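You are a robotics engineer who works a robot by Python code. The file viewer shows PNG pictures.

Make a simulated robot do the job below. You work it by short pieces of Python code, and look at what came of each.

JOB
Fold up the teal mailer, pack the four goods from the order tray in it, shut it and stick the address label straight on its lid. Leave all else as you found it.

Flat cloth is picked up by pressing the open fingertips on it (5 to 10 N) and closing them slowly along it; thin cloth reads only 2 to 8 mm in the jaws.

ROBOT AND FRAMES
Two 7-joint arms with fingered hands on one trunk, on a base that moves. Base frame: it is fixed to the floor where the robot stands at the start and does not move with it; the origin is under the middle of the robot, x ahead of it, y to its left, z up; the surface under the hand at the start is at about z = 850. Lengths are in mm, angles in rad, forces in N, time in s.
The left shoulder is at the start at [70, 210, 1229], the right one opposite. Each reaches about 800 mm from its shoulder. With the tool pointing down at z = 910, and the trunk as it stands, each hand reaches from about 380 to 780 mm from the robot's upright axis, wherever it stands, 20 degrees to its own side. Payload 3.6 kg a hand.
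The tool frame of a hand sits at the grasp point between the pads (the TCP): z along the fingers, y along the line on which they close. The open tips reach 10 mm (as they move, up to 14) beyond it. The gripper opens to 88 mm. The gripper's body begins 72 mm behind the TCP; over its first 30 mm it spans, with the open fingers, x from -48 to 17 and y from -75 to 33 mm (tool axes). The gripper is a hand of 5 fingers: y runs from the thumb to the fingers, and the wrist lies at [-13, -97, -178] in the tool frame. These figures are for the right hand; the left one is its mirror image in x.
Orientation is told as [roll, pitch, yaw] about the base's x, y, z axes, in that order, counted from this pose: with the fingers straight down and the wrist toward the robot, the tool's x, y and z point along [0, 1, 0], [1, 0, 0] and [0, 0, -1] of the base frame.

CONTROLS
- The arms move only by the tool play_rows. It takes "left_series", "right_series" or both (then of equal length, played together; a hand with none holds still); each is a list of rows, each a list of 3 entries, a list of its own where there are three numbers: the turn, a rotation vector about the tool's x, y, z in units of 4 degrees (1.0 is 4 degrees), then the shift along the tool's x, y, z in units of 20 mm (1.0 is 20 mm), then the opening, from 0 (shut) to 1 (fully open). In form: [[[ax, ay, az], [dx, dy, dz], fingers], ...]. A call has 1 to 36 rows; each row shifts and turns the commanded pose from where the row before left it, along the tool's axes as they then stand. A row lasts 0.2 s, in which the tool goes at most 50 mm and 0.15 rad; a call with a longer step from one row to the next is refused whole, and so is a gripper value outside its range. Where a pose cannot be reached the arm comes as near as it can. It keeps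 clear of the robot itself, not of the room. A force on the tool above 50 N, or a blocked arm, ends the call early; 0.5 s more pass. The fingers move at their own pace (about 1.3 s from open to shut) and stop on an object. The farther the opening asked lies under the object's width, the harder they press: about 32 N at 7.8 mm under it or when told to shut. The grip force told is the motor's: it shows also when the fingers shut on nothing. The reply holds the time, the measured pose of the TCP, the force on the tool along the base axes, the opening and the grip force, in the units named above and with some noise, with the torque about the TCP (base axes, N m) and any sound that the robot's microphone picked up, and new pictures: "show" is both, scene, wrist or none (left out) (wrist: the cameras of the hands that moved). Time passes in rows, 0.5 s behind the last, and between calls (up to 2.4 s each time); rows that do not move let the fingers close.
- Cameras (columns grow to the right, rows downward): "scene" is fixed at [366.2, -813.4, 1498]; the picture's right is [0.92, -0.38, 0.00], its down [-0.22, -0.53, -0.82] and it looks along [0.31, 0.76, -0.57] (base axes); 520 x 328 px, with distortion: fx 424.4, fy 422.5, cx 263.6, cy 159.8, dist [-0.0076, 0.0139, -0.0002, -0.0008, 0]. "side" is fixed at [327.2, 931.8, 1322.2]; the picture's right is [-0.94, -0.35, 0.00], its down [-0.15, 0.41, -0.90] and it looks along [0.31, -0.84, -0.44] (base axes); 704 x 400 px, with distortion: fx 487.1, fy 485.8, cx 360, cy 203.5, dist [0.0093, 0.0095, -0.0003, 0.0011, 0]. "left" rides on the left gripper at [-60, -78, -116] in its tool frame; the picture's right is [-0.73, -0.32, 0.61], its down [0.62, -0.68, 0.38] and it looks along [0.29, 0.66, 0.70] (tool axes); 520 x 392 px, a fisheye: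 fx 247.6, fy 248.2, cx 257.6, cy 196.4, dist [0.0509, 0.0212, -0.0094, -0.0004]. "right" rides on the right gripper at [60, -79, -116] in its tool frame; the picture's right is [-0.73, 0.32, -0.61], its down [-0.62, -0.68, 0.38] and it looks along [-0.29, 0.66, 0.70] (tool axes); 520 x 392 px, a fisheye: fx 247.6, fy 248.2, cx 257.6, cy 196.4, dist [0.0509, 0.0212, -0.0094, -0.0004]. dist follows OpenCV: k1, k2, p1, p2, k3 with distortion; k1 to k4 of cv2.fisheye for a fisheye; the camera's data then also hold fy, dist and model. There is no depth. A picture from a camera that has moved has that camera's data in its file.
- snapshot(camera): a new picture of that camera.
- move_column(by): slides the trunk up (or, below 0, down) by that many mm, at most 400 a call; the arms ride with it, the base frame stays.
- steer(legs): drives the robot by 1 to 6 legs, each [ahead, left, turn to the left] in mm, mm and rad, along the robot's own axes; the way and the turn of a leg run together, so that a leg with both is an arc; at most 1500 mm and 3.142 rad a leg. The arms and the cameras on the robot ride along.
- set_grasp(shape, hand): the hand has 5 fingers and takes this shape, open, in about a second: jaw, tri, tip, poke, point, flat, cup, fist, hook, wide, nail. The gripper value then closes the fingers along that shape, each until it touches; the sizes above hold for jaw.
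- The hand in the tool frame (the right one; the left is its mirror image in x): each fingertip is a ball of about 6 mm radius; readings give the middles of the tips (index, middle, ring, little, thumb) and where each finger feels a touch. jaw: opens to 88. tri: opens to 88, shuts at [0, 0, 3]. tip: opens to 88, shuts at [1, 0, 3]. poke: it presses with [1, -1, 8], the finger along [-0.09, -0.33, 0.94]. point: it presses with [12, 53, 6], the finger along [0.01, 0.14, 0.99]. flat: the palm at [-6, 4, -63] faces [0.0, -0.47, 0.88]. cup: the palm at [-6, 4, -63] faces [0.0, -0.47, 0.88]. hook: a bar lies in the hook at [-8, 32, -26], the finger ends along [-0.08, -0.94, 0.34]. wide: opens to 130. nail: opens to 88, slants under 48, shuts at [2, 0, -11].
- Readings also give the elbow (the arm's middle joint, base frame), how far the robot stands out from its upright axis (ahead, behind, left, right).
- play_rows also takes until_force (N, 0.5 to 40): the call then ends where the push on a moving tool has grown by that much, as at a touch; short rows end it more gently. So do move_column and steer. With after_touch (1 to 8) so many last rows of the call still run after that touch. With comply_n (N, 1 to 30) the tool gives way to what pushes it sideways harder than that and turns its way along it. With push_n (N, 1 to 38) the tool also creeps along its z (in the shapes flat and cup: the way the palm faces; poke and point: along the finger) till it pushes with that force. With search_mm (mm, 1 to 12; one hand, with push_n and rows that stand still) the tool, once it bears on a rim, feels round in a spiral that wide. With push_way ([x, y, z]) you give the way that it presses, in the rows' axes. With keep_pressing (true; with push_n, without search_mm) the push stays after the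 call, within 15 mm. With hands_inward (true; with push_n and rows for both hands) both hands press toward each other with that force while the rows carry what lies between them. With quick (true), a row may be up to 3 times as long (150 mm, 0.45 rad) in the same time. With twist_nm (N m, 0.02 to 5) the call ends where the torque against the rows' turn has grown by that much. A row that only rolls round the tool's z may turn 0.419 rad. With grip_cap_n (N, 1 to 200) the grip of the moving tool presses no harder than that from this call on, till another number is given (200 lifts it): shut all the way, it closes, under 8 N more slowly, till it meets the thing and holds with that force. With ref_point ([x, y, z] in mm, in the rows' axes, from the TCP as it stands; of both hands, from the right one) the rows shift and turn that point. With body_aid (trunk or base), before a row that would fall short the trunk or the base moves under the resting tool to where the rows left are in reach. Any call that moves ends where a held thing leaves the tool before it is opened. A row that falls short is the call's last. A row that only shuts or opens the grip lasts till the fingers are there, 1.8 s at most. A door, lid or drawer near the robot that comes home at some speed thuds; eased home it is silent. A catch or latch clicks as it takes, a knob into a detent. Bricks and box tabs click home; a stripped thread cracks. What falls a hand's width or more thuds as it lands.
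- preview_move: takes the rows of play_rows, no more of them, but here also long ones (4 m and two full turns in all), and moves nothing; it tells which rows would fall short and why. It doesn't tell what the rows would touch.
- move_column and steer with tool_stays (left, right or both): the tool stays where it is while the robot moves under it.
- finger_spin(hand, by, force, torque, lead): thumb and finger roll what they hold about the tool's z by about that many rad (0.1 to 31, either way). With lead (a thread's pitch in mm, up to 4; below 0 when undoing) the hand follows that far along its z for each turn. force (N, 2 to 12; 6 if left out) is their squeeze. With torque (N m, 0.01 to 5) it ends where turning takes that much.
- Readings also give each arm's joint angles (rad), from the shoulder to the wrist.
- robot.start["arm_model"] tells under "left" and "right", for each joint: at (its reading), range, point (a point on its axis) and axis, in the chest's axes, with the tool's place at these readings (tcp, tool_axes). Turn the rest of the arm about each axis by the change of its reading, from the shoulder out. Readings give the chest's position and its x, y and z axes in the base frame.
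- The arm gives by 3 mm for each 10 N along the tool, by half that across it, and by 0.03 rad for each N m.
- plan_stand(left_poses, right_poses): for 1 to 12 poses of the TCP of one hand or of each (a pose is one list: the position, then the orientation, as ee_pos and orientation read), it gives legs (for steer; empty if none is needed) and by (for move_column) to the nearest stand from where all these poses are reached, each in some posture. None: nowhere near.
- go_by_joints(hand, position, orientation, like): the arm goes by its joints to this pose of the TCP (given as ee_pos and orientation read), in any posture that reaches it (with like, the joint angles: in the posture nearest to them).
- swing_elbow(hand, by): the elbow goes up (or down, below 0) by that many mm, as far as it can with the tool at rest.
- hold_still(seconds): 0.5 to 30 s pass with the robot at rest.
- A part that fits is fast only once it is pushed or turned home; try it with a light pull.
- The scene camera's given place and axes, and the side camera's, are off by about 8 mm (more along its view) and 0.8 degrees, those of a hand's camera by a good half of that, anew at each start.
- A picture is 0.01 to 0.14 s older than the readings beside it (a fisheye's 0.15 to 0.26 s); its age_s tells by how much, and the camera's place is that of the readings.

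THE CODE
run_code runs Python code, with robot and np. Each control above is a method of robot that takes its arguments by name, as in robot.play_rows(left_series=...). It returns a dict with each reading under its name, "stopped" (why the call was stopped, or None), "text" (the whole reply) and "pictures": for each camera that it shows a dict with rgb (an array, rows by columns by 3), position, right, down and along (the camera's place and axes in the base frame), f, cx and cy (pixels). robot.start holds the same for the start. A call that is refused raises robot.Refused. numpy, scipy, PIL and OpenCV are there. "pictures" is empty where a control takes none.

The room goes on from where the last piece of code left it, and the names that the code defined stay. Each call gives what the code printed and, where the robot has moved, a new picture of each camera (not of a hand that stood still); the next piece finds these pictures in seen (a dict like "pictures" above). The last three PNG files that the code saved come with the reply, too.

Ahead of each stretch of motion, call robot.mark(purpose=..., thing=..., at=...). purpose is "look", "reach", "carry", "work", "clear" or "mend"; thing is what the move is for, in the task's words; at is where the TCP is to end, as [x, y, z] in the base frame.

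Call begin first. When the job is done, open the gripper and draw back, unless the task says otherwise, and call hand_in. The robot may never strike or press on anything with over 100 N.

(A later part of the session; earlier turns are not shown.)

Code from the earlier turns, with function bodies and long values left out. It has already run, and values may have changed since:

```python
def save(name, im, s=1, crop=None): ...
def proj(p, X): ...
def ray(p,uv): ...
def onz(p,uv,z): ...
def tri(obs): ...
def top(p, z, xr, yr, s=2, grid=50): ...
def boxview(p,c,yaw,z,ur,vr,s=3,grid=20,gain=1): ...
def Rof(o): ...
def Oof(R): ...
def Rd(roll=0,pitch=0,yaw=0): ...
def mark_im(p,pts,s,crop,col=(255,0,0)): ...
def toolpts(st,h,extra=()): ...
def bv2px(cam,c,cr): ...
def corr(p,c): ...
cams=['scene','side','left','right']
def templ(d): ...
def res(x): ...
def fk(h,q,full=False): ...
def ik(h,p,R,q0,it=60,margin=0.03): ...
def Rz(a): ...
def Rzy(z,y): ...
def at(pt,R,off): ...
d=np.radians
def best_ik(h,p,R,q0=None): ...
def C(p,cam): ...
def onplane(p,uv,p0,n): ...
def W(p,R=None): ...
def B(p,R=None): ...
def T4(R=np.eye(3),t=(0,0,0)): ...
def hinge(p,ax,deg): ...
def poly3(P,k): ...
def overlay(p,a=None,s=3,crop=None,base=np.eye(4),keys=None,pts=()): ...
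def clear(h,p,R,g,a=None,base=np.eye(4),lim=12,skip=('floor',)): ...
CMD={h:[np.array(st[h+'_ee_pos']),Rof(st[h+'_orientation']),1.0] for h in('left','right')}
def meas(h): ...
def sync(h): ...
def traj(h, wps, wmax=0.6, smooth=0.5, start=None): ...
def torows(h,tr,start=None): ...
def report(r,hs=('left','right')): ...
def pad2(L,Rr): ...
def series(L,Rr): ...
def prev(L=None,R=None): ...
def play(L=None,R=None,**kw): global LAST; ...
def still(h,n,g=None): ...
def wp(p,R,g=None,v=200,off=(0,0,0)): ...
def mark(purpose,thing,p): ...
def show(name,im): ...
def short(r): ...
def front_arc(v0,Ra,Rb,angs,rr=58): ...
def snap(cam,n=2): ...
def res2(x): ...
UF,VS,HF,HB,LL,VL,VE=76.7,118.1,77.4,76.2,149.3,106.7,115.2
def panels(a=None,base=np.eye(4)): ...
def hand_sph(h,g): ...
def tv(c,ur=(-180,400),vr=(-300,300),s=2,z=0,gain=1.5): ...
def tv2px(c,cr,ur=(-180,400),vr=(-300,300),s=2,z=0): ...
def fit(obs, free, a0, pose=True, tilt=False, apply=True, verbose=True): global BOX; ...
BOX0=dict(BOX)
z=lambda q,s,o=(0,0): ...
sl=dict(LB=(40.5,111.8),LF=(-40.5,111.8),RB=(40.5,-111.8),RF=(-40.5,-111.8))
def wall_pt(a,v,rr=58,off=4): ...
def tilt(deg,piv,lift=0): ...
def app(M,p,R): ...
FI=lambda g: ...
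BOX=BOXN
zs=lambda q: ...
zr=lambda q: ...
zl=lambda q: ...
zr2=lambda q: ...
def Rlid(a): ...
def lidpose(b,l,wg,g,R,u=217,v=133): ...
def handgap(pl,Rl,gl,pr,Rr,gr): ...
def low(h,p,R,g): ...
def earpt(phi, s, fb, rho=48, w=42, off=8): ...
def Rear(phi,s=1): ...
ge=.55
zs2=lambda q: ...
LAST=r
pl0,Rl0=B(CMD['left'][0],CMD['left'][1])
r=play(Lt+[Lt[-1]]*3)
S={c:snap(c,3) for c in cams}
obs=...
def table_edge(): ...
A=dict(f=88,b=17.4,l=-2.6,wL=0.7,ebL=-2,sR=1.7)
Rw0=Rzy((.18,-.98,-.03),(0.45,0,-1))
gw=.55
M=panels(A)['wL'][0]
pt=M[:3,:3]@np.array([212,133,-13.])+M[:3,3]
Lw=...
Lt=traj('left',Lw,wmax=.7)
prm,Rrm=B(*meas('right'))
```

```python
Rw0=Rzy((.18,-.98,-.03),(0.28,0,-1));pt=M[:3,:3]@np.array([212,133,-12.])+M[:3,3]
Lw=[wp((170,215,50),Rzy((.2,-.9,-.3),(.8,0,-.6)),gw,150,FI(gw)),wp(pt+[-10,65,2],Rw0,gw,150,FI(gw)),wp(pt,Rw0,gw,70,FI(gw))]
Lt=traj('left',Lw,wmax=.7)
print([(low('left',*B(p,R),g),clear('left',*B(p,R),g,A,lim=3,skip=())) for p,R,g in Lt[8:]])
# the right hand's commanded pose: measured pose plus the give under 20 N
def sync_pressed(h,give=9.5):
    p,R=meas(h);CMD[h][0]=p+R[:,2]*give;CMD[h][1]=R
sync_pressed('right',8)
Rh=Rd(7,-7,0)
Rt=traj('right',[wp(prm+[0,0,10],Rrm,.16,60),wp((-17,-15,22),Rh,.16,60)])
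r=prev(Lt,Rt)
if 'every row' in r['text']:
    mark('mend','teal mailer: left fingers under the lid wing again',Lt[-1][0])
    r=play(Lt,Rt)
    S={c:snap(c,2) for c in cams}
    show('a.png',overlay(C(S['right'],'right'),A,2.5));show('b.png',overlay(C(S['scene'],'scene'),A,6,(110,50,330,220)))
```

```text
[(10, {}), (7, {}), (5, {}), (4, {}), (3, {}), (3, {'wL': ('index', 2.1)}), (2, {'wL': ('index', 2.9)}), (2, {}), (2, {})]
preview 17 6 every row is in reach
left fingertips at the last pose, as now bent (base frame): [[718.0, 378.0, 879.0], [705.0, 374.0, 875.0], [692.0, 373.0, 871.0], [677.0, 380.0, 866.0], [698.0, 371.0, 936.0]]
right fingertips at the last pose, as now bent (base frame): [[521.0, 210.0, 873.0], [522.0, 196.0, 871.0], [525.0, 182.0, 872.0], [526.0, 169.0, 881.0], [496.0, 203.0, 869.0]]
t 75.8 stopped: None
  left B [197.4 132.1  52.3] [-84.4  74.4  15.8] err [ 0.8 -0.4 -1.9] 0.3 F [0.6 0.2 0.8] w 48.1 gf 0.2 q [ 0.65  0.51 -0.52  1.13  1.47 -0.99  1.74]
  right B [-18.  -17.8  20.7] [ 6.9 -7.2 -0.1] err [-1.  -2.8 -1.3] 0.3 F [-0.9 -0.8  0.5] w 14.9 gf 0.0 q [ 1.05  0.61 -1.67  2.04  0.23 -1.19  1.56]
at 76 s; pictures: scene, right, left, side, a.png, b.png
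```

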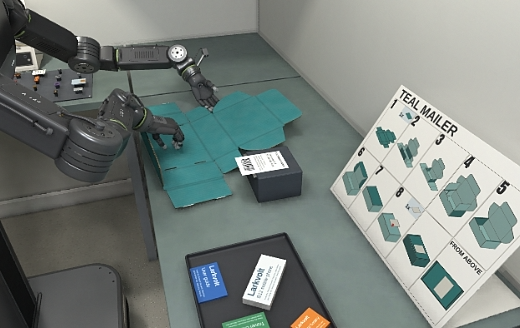

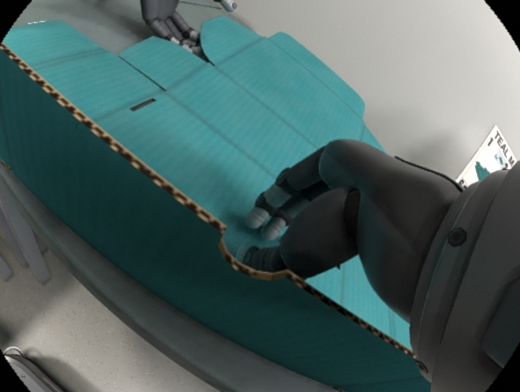

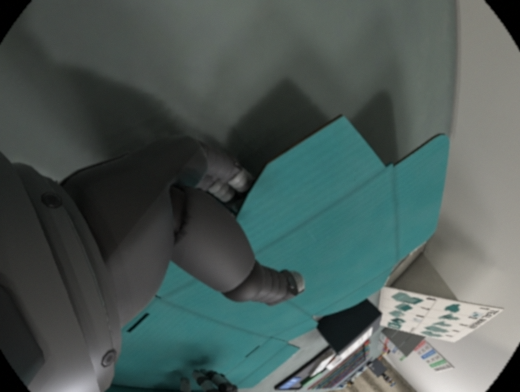

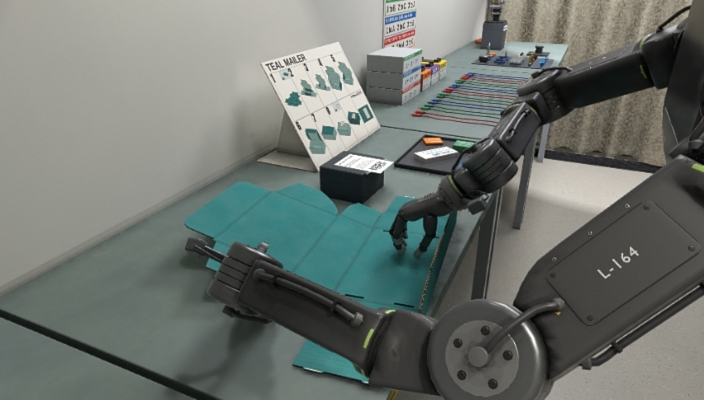

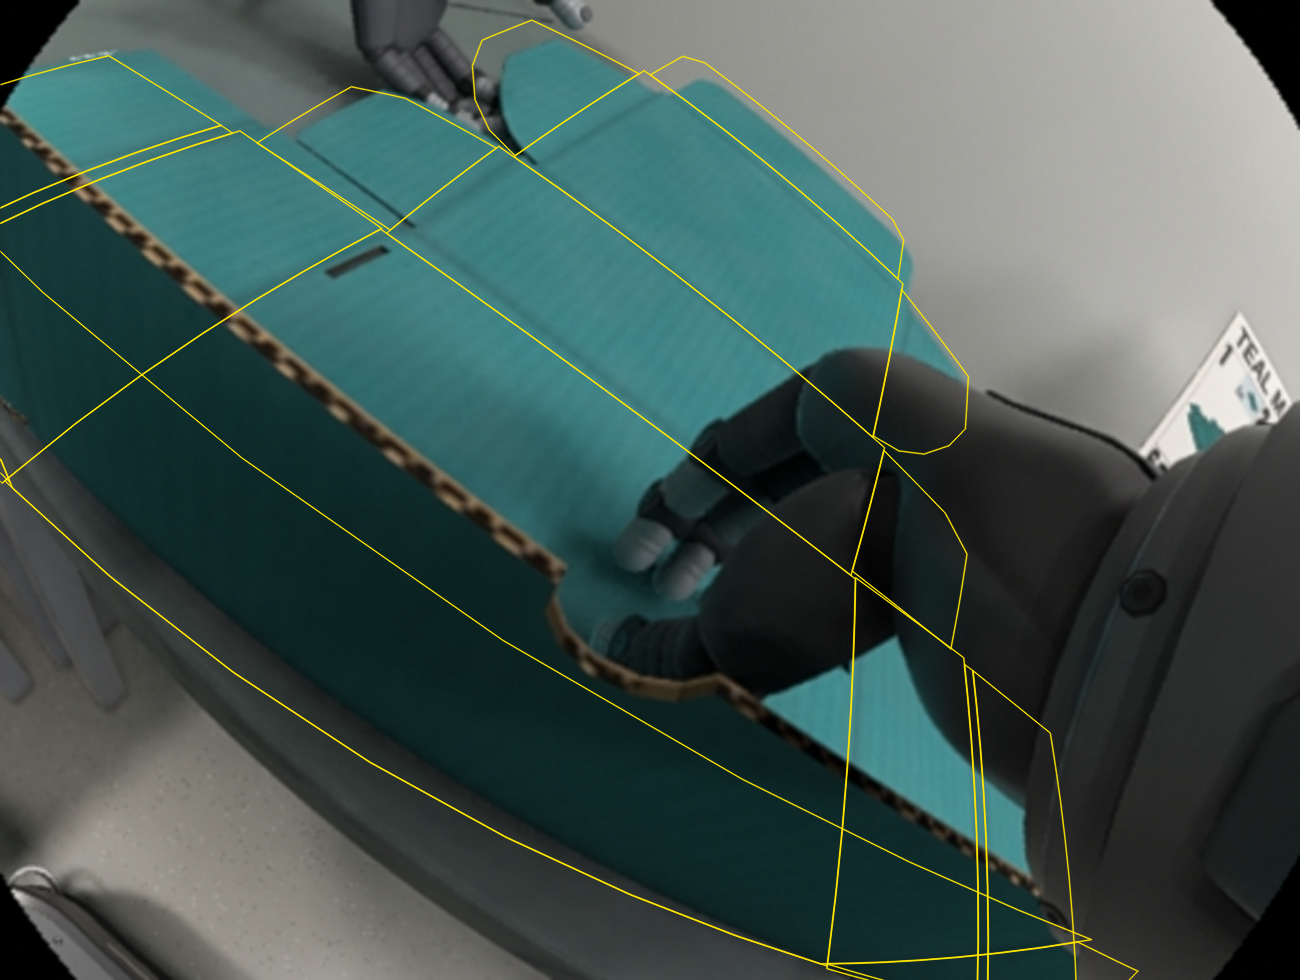

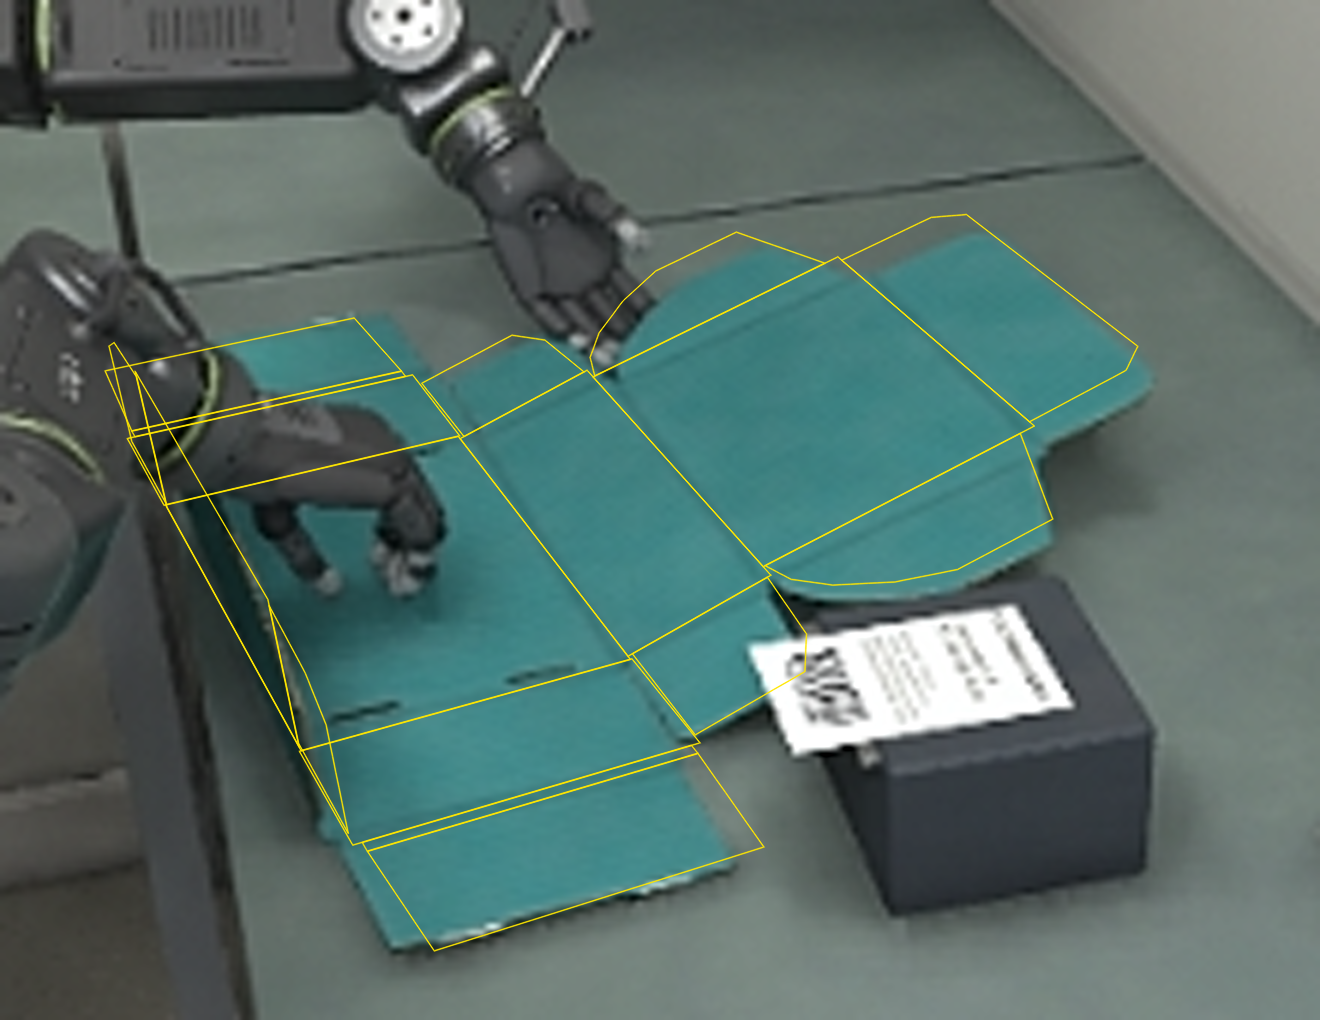

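```python
zs3=lambda q:z(q,6,(110,50))
obs=[('scene','floor',sl['RB'],zs3((541,674))),('scene','floor',sl['RF'],zs3((366,712))),('scene','lid',(152.9,-106.7),zs3((768,576))),('scene','wL',(271.9,175),zs3((764,249))),('scene','iR',(70.2,-277.5),zs3((736,866))),('scene','iR',(-70.2,-277.5),zs3((393,947))),('scene','iL',(70.2,277.5),zs3((386,315))),
('right','floor',sl['LB'],zr2((357,262))),('right','lid',(152.9,106.7),zr2((536,163))),('right','lid',(302.2,106.7),zr2((662,92))),('right','front',(-UF-HF,10.5),zr2((564,570))),('right','iL',(70.2,277.5),zr2((152,50))),('right','wL',(271.9,175),zr2((560,39)))]
A,_=fit(obs,['f','b','l','wL','sR'],dict(f=88,b=17))
prm,Rrm=B(*meas('right'));print(prm,np.degrees(Oof(Rrm)))
tip=B(toolpts(LAST,'left'));M=panels(A)['wL'][0];print('tips on wing',(tip-M[:3,3])@M[:3,:3])
```

```text
shift [ 3.3 -0.6  0.   0.  -0.  -3.3] {'f': 94.3, 'b': 17.4, 'l': -5.0, 'wL': 1.5, 'sR': 2.2} res [ 0.8  0.6  0.5  1.4 -0.5  0.2  1.2 -0.8  0.5 -1.2  1.   0.8  0.5 -0.2 -0.4  2.   0.9  0.3  1.2  0.6 -0.4 -0.2 -0.9  0.6 -0.5 -0. ]
BOX [526.71 223.8  852.8 ] 2.5294942602789687
[-20.25 -18.43  20.7 ] [ 6.88 -7.22  3.2 ]
tips on wing [[202.66 143.96 -10.  ]
 [187.97 141.42 -10.69]
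 [174.12 140.6  -11.23]
 [158.92 147.76 -13.05]
 [194.21 140.75  50.41]]
at 76 s; pictures: none, as the robot has not moved
```

```python
sync('right')
mark('work','teal mailer: hold the floor down',W((-17,-18,11)))
r=play(None,traj('right',[wp((-17,-18,13),Rd(7,-7,1),.16,40)],smooth=0))
r=play(None,still('right',6),push_n=22,keep_pressing=True)
bs=[22,32,45,60,75,90,103,116]
Lx=[lidpose(b,min(15,-3+(b-17)*.7),min(11,2+(b-17)*.4),.55,Rlid(b),u=215) for b in bs]
Lt=traj('left',Lx);r=prev(Lt)
if 'every row' in r['text']:
    mark('work','teal mailer: fold the back wall and lid up',Lt[-1][0])
    r=play(Lt+[Lt[-1]]*3)
    for i in range(2):
        r=robot.hold_still(seconds=1.5);LAST=r;print(r['time_s'],np.array(r['left_mean force'])@Rz(BOX['yaw']),r.get('left_touch'),r.get('right_touch'))
    S={c:snap(c,2) for c in cams}
    a=dict(f=92,b=122,l=5,wL=11,sR=2)
    show('a.png',overlay(C(S['right'],'right'),a,2.5))
    show('b.png',overlay(C(S['scene'],'scene'),a,6,(90,20,290,220)))
```

```text
t 76.8 stopped: None
  right B [-17.1 -19.   13.3] [ 7.1 -6.6  1.1] err [-0.1 -1.   0.3] 0.4 F [-0.2 -0.3  0.2] w 14.9 gf 0.0 q [ 1.05  0.59 -1.68  2.    0.23 -1.2   1.59]
t 78.1 stopped: None
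  right B [-16.5 -17.2  11.8] [ 7.2 -6.5  1.2] err [ 0.5  0.8 -1.2] 0.6 F [-5.6 -3.3 22.7] w 15.7 gf 0.1 q [ 1.05  0.58 -1.68  1.99  0.24 -1.18  1.59]
  * left_mean force [-0.03, -0.12, 0.04]
  * right_mean force [-4.15, -2.01, 16.6]
  * right_still pressing with 22
  * right_touch [None, None, None, None, [-2.3, -14.5, 8.6]]
preview 18 0 every row is in reach
left fingertips at the last pose, as now bent (base frame): [[525.0, 358.0, 968.0], [528.0, 364.0, 956.0], [531.0, 372.0, 944.0], [534.0, 387.0, 937.0], [467.0, 356.0, 947.0]]
t 82.5 stopped: None
  left B [-25.1 137.4 103.1] [-68.4 -16.6   2.5] err [-1.2  0.5 -1.5] 0.4 F [ 2.  -0.7  0.4] w 48.4 gf 0.0 q [-0.15  0.92 -0.43  2.11  0.43 -0.02  1.39]
  * left_mean force [2.2, -0.62, 0.79]
  * left_touch [None, None, [25.4, 27.2, 1.3], None, None]
  * right_mean force [-3.29, -4.62, 21.16]
  * right_still pressing with 22
  * right_touch [None, None, None, None, [-2.6, -15.1, 9.7]]
84.0 [ 1.43 -0.6   0.66] [None, None, [24.0, 26.6, 1.7], None, None] [None, None, None, None, [-3.7, -15.2, 9.7]]
85.5 [1.45 0.05 0.64] [None, None, [24.2, 26.3, 0.7], None, None] [None, None, None, None, [-2.9, -16.3, 9.9]]
at 86 s; pictures: scene, right, left, side, a.png, b.png
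```

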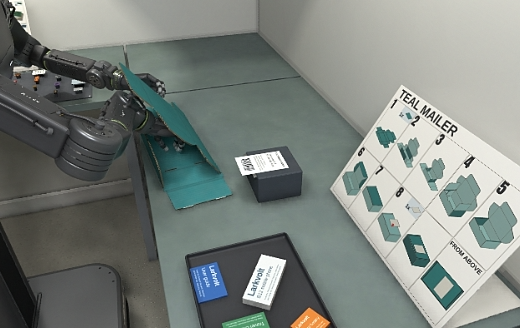

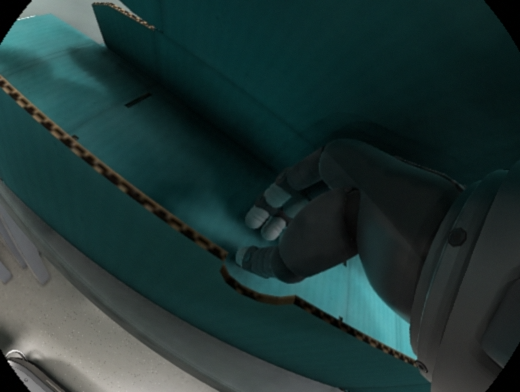

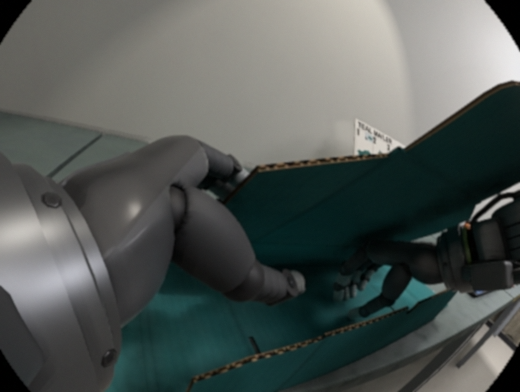

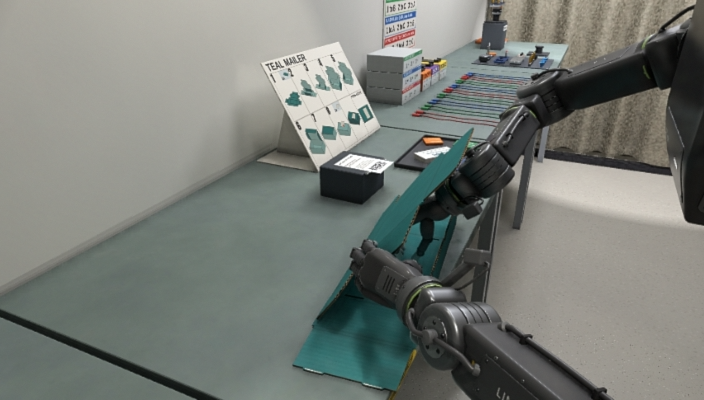

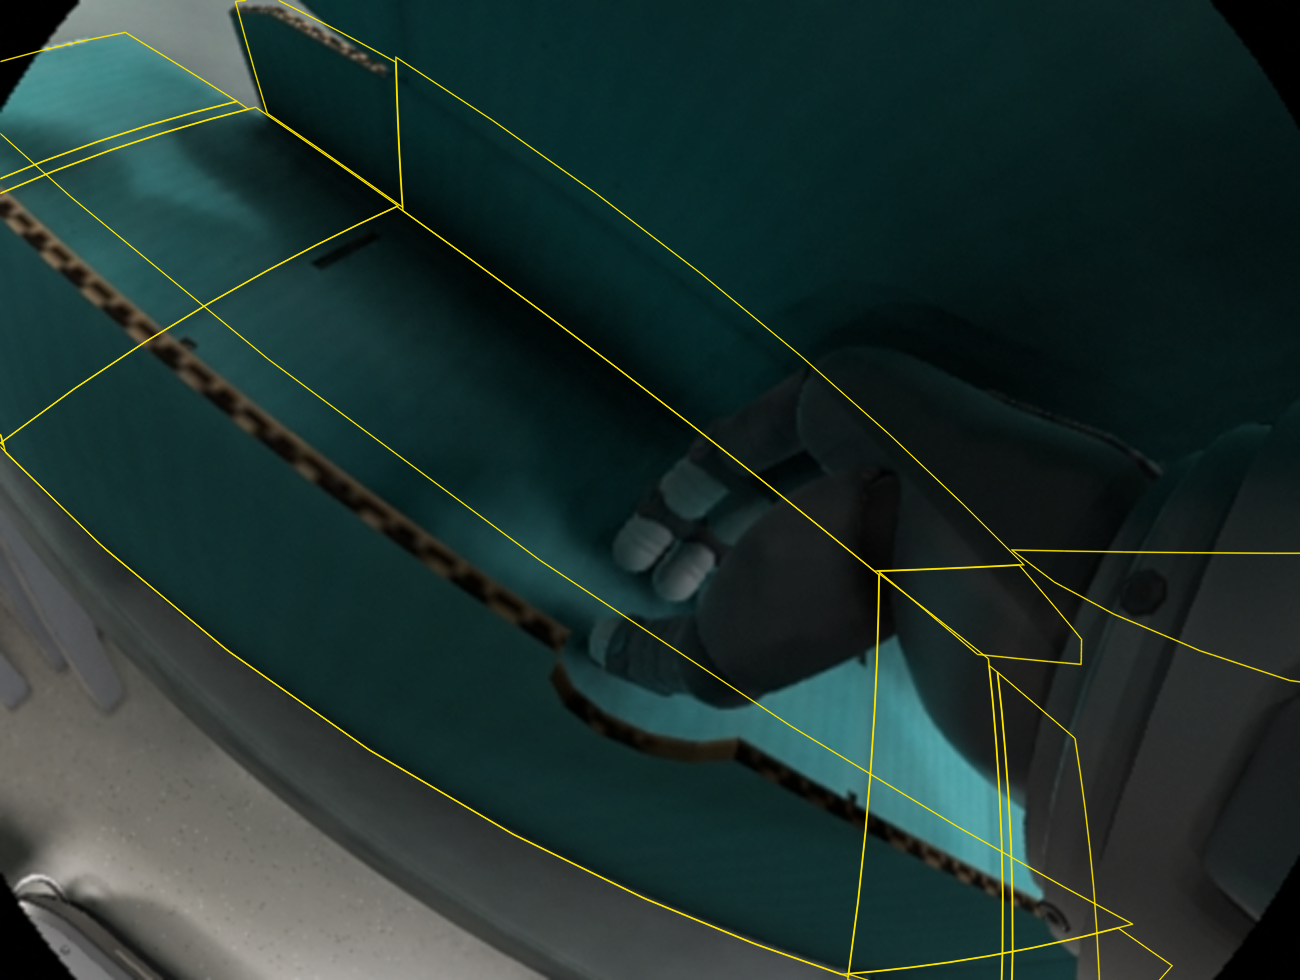

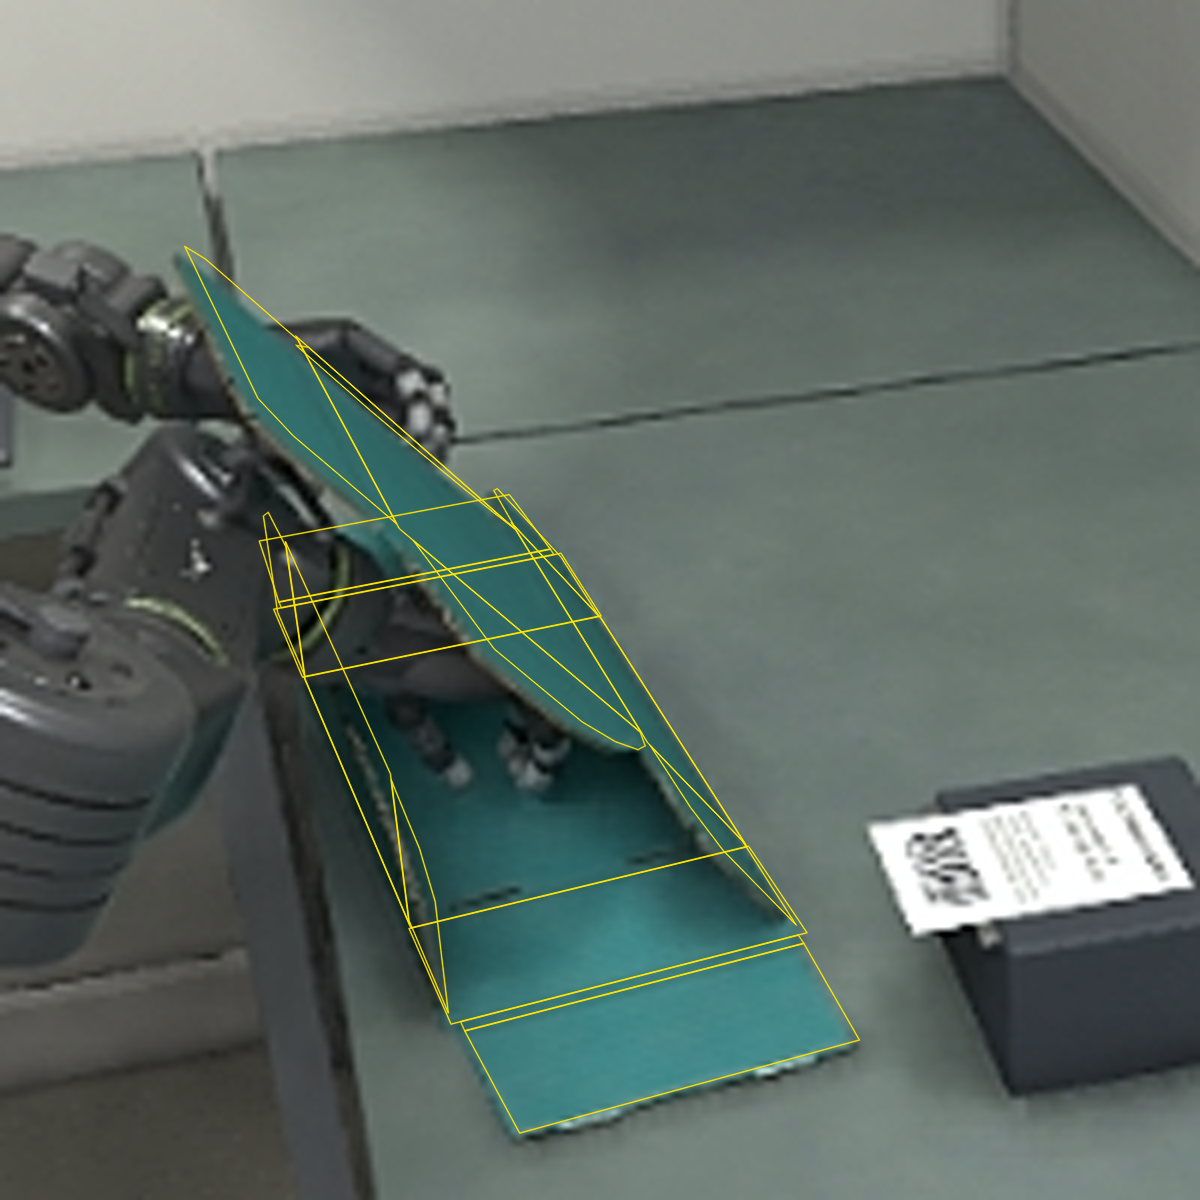

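```python
Lt=traj('left',[(*lidpose(b,l,wg,.55,Rlid(b),u=215)[:3],50) for b,l,wg in[(108,10,8),(99,3,2)]])
mark('work','teal mailer: ease the lid back',Lt[-1][0])
r=play(Lt+[Lt[-1]]*4);print(np.array(r['left_mean force'])@Rz(BOX['yaw']))
S={c:snap(c,2) for c in cams}
a=dict(f=86,b=102,l=2,wL=3,sR=2)
show('a.png',overlay(C(S['left'],'left'),a,2.5))
show('b.png',overlay(C(S['scene'],'scene'),a,6,(90,20,290,220)))
```

```text
t 88.7 stopped: None
  left B [ 28.3 135.3 132.7] [-73.5  -3.4   8.3] err [0.4 2.6 1.1] 0.4 F [ 0.2 -0.2  0.2] w 48.4 gf 0.2 q [ 0.05  0.89 -0.46  2.07  0.62 -0.23  1.53]
  * left_mean force [0.3, -0.17, 0.07]
  * right_mean force [-3.46, -4.24, 21.91]
  * right_still pressing with 22
  * right_touch [None, None, None, None, [-2.4, -15.5, 9.3]]
[ 0.29 -0.18  0.07]
at 89 s; pictures: scene, left, side, a.png, b.png
```

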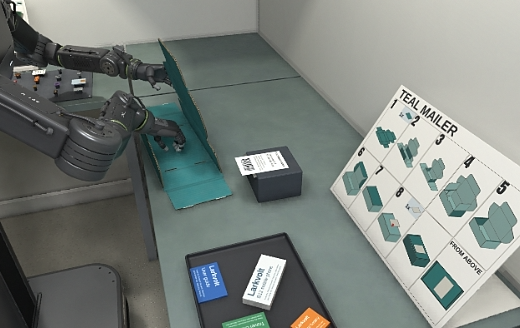

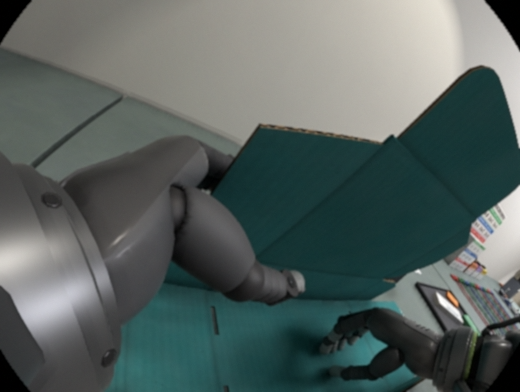

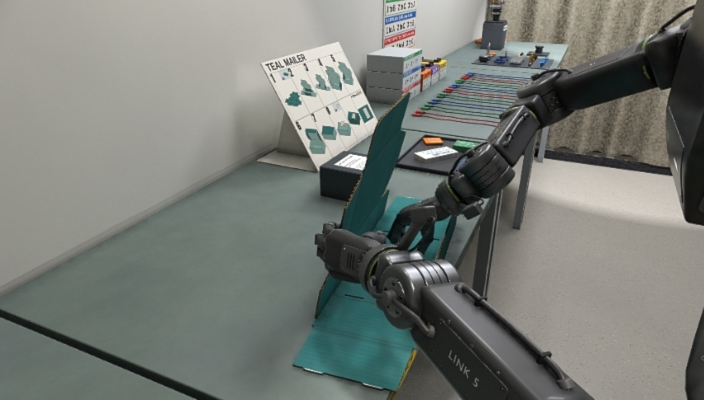

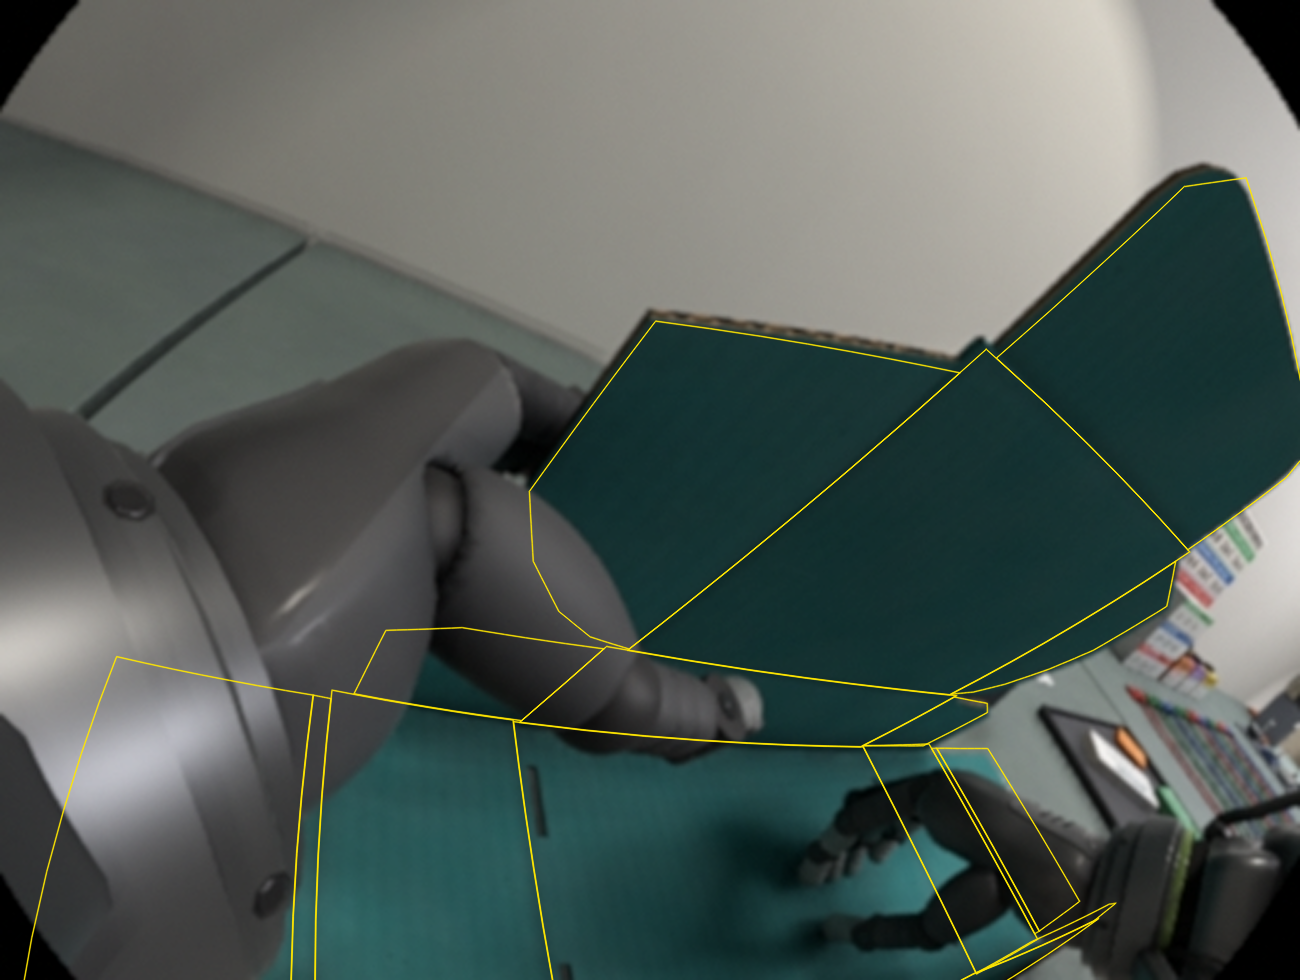

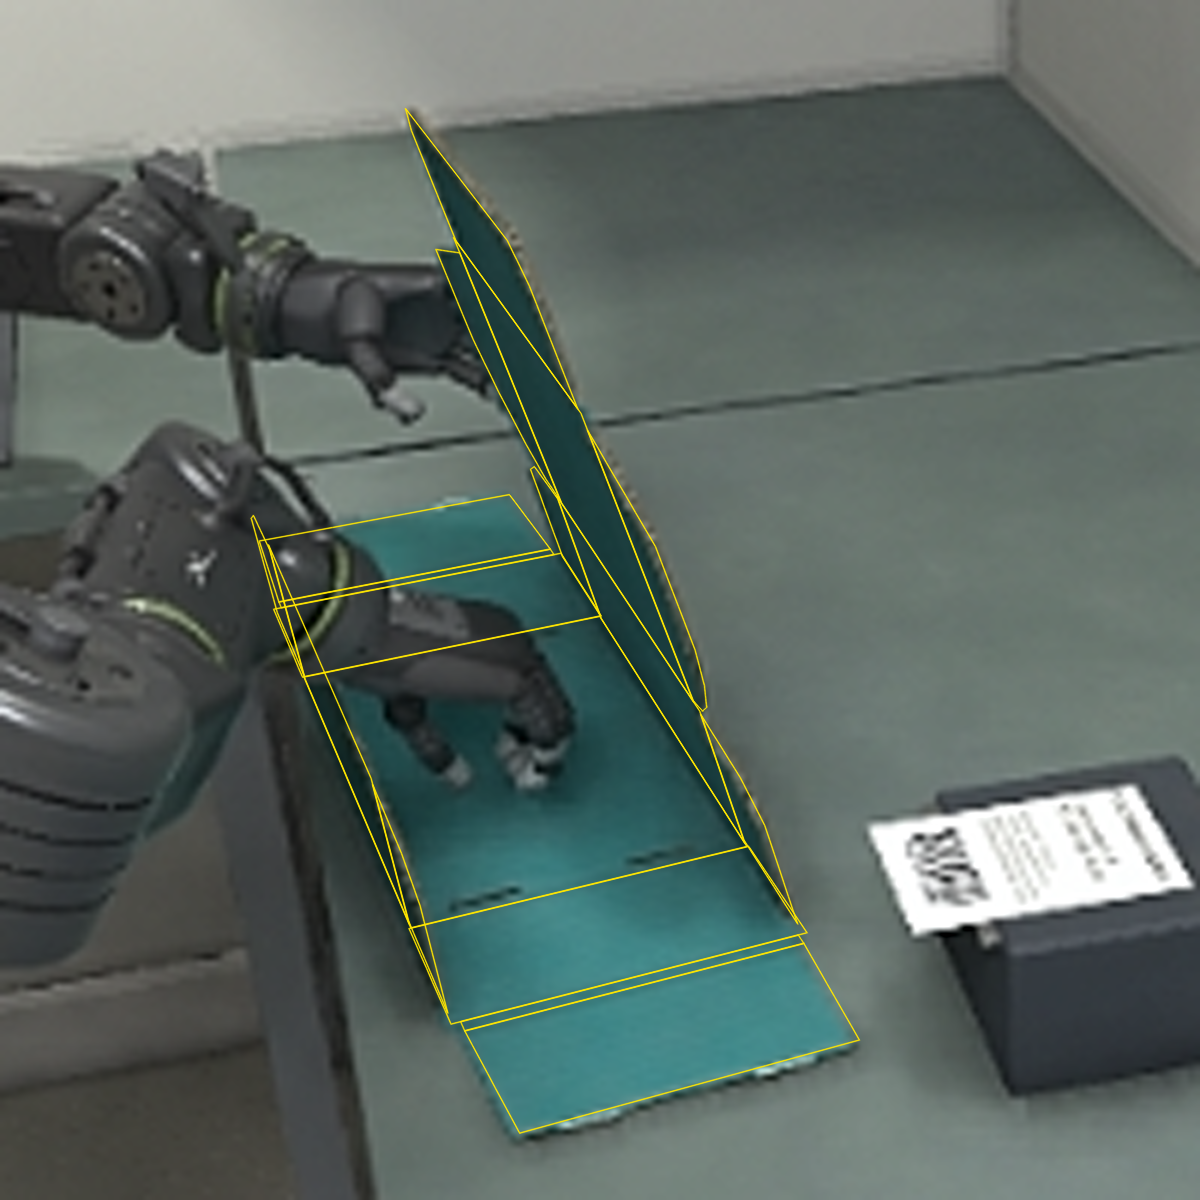

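```python
Lt=traj('left',[(*lidpose(b,l,wg,.55,Rlid(b),u=215,v=v)[:3],40) for b,l,wg,v in[(90,0,0,134),(82,0,0,138)]])
mark('work','teal mailer: ease the lid back',Lt[-1][0])
r=play(Lt+[Lt[-1]]*4);print(np.array(r['left_mean force'])@Rz(BOX['yaw']))
S={c:snap(c,2) for c in cams}
a=dict(f=86,b=92,l=1,wL=3,sR=2)
show('a.png',overlay(C(S['left'],'left'),a,2.5))
show('b.png',overlay(C(S['scene'],'scene'),a,6,(90,20,290,220)))
```

```text
t 91.0 stopped: None
  left B [ 73.3 135.9 137.4] [-77.2  11.9  12.5] err [ 0.6  1.  -0.5] 0.1 F [ 0.1  0.6 -0.6] w 48.4 gf 0.1 q [ 0.25  0.87 -0.55  1.97  0.77 -0.38  1.71]
  * left_mean force [0.17, 0.12, -0.04]
  * right_mean force [-3.11, -3.83, 23.29]
  * right_still pressing with 22
  * right_touch [None, None, None, None, [-2.0, -16.2, 9.6]]
[ 0.18  0.11 -0.04]
at 91 s; pictures: scene, left, side, a.png, b.png
```

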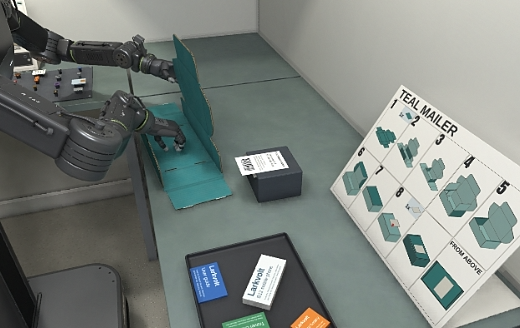

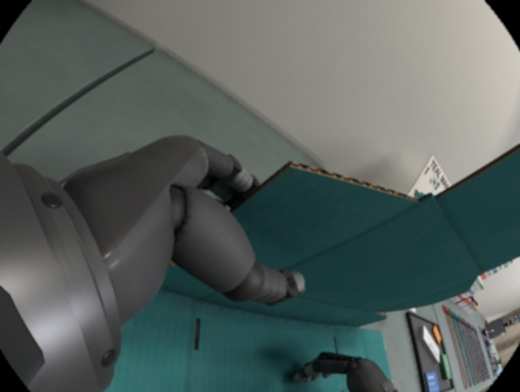

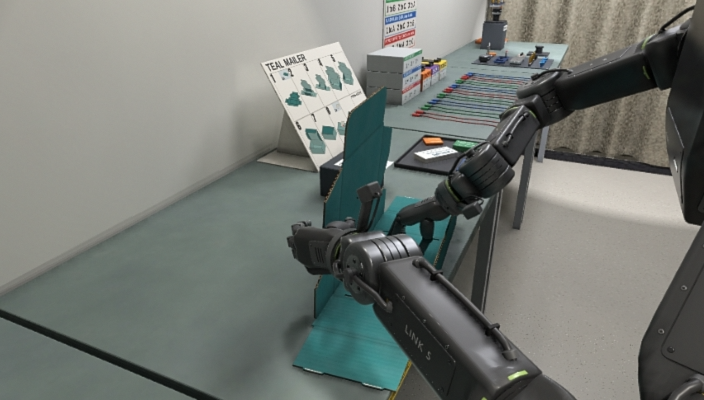

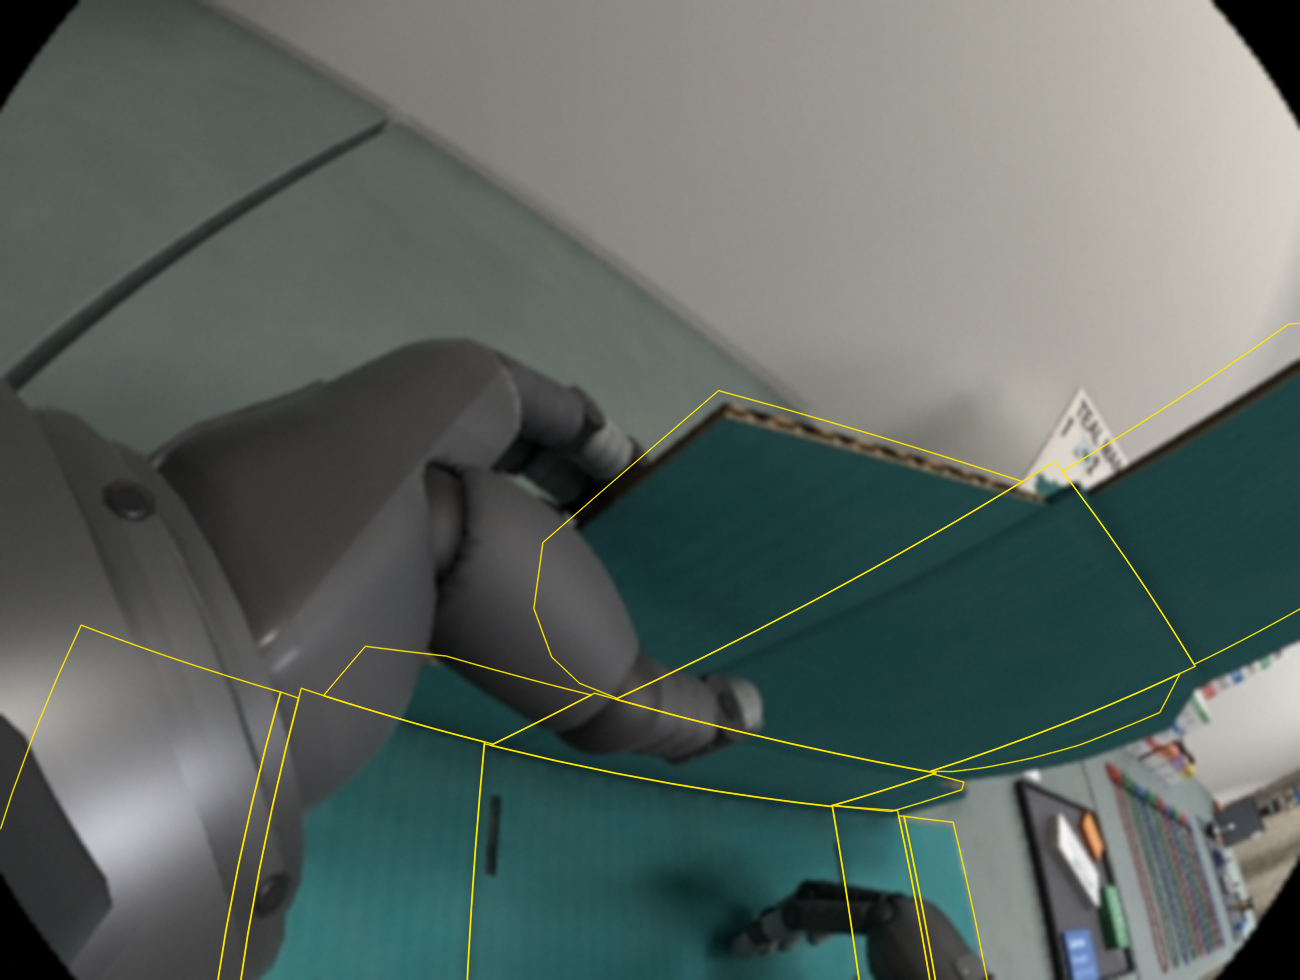

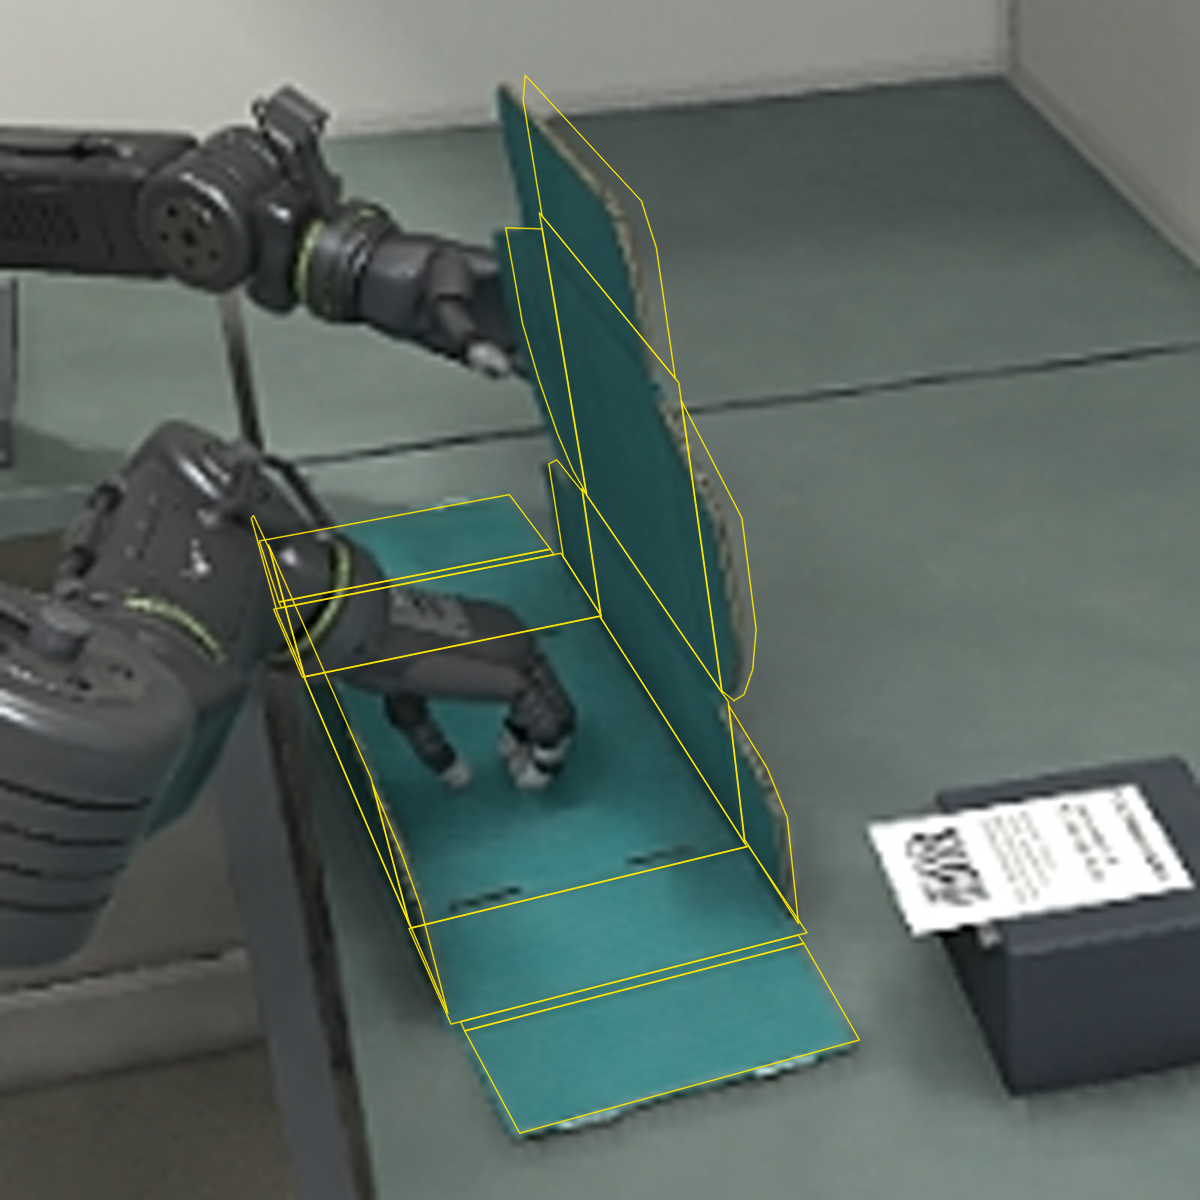

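```python
A=dict(f=86,b=95.5,l=1,wL=2,sR=2)
def Rear(phi,s=1):
    f=np.clip(phi/120,0,1);yw=d(10+10*f);dn=d(33+17*f)
    return Rzy((np.sin(yw)*np.cos(dn),-s*np.cos(yw)*np.cos(dn),-np.sin(dn)),(np.cos(yw),s*np.sin(yw),0))
Lt=traj('left',[wp((100,183,90),Rear(0),ge,110,FI(ge)),wp((89,165,44),Rear(0),ge,80,FI(ge))])
for p,R,g in Lt: print(B(p).round(0),clear('left',*B(p,R),g,A,lim=14,skip=()))
pr,Rr=B(*meas('right'))
phis=[10,25,40,55,70,85,100,110,120]
Le=[wp(earpt(f,1,1,48,44,7)+[-2,0,0],Rear(f),ge,60,FI(ge)) for f in phis]
for f,w_ in zip(phis,Le):
    p,R=B(w_[0],w_[1]);print(f,clear('left',p,R,ge,dict(A,b=93,ebL=f),lim=12,skip=()),low('left',p,R,ge),handgap(p,R,ge,pr,Rr,.16))
r=prev(Lt+traj('left',Le,start=Lt[-1]))
mark('reach','teal mailer: back left ear',Lt[-1][0])
r=play(Lt)
S={c:snap(c,2) for c in cams}
show('a.png',overlay(C(S['left'],'left'),A,2.5))
```

```text
[ 72. 142. 130.] {'wL': ('thumb', 12.5)}
[ 71. 154. 117.] {}
[ 71. 167. 103.] {}
[ 70. 179.  89.] {}
[ 67. 178.  76.] {}
[ 64. 173.  62.] {'ebL': ('ring', 10.5)}
[ 61. 168.  49.] {'ebL': ('ring', 5.9)}
[ 59. 165.  41.] {'ebL': ('ring', 3.3), 'sL': ('little', 13.5)}
10 {'ebL': ('ring', -2.1)} 13 ('thumb', 'index', 157)
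25 {'ebL': ('index', -0.7)} 14 ('thumb', 'index', 153)
40 {'ebL': ('index', -0.7)} 16 ('cam', 'cam', 141)
55 {'ebL': ('index', -0.8)} 17 ('cam', 'cam', 125)
70 {'ebL': ('index', -0.9)} 19 ('cam', 'cam', 107)
85 {'ebL': ('index', -1.0)} 20 ('cam', 'cam', 89)
100 {'ebL': ('index', -1.1)} 21 ('cam', 'cam', 71)
110 {'ebL': ('index', -1.1)} 21 ('cam', 'cam', 61)
120 {'ebL': ('index', -1.2)} 22 ('cam', 'cam', 52)
preview 19 0 every row is in reach
left fingertips at the last pose, as now bent (base frame): [[552.0, 323.0, 895.0], [549.0, 333.0, 886.0], [543.0, 345.0, 880.0], [539.0, 360.0, 879.0], [494.0, 304.0, 893.0]]
t 93.1 stopped: None
  left B [ 58.2 165.9  40.3] [-57.4  -0.3   9.9] err [-0.5  1.3 -0.9] 0.5 F [-0.3  0.3  0.3] w 48.4 gf 0.1 q [ 0.2   0.9  -0.65  1.86  0.59 -0.33  1.46]
  * right_still pressing with 22
  * right_touch [None, None, None, None, [-2.6, -15.1, 8.8]]
at 93 s; pictures: scene, left, side, a.png
```

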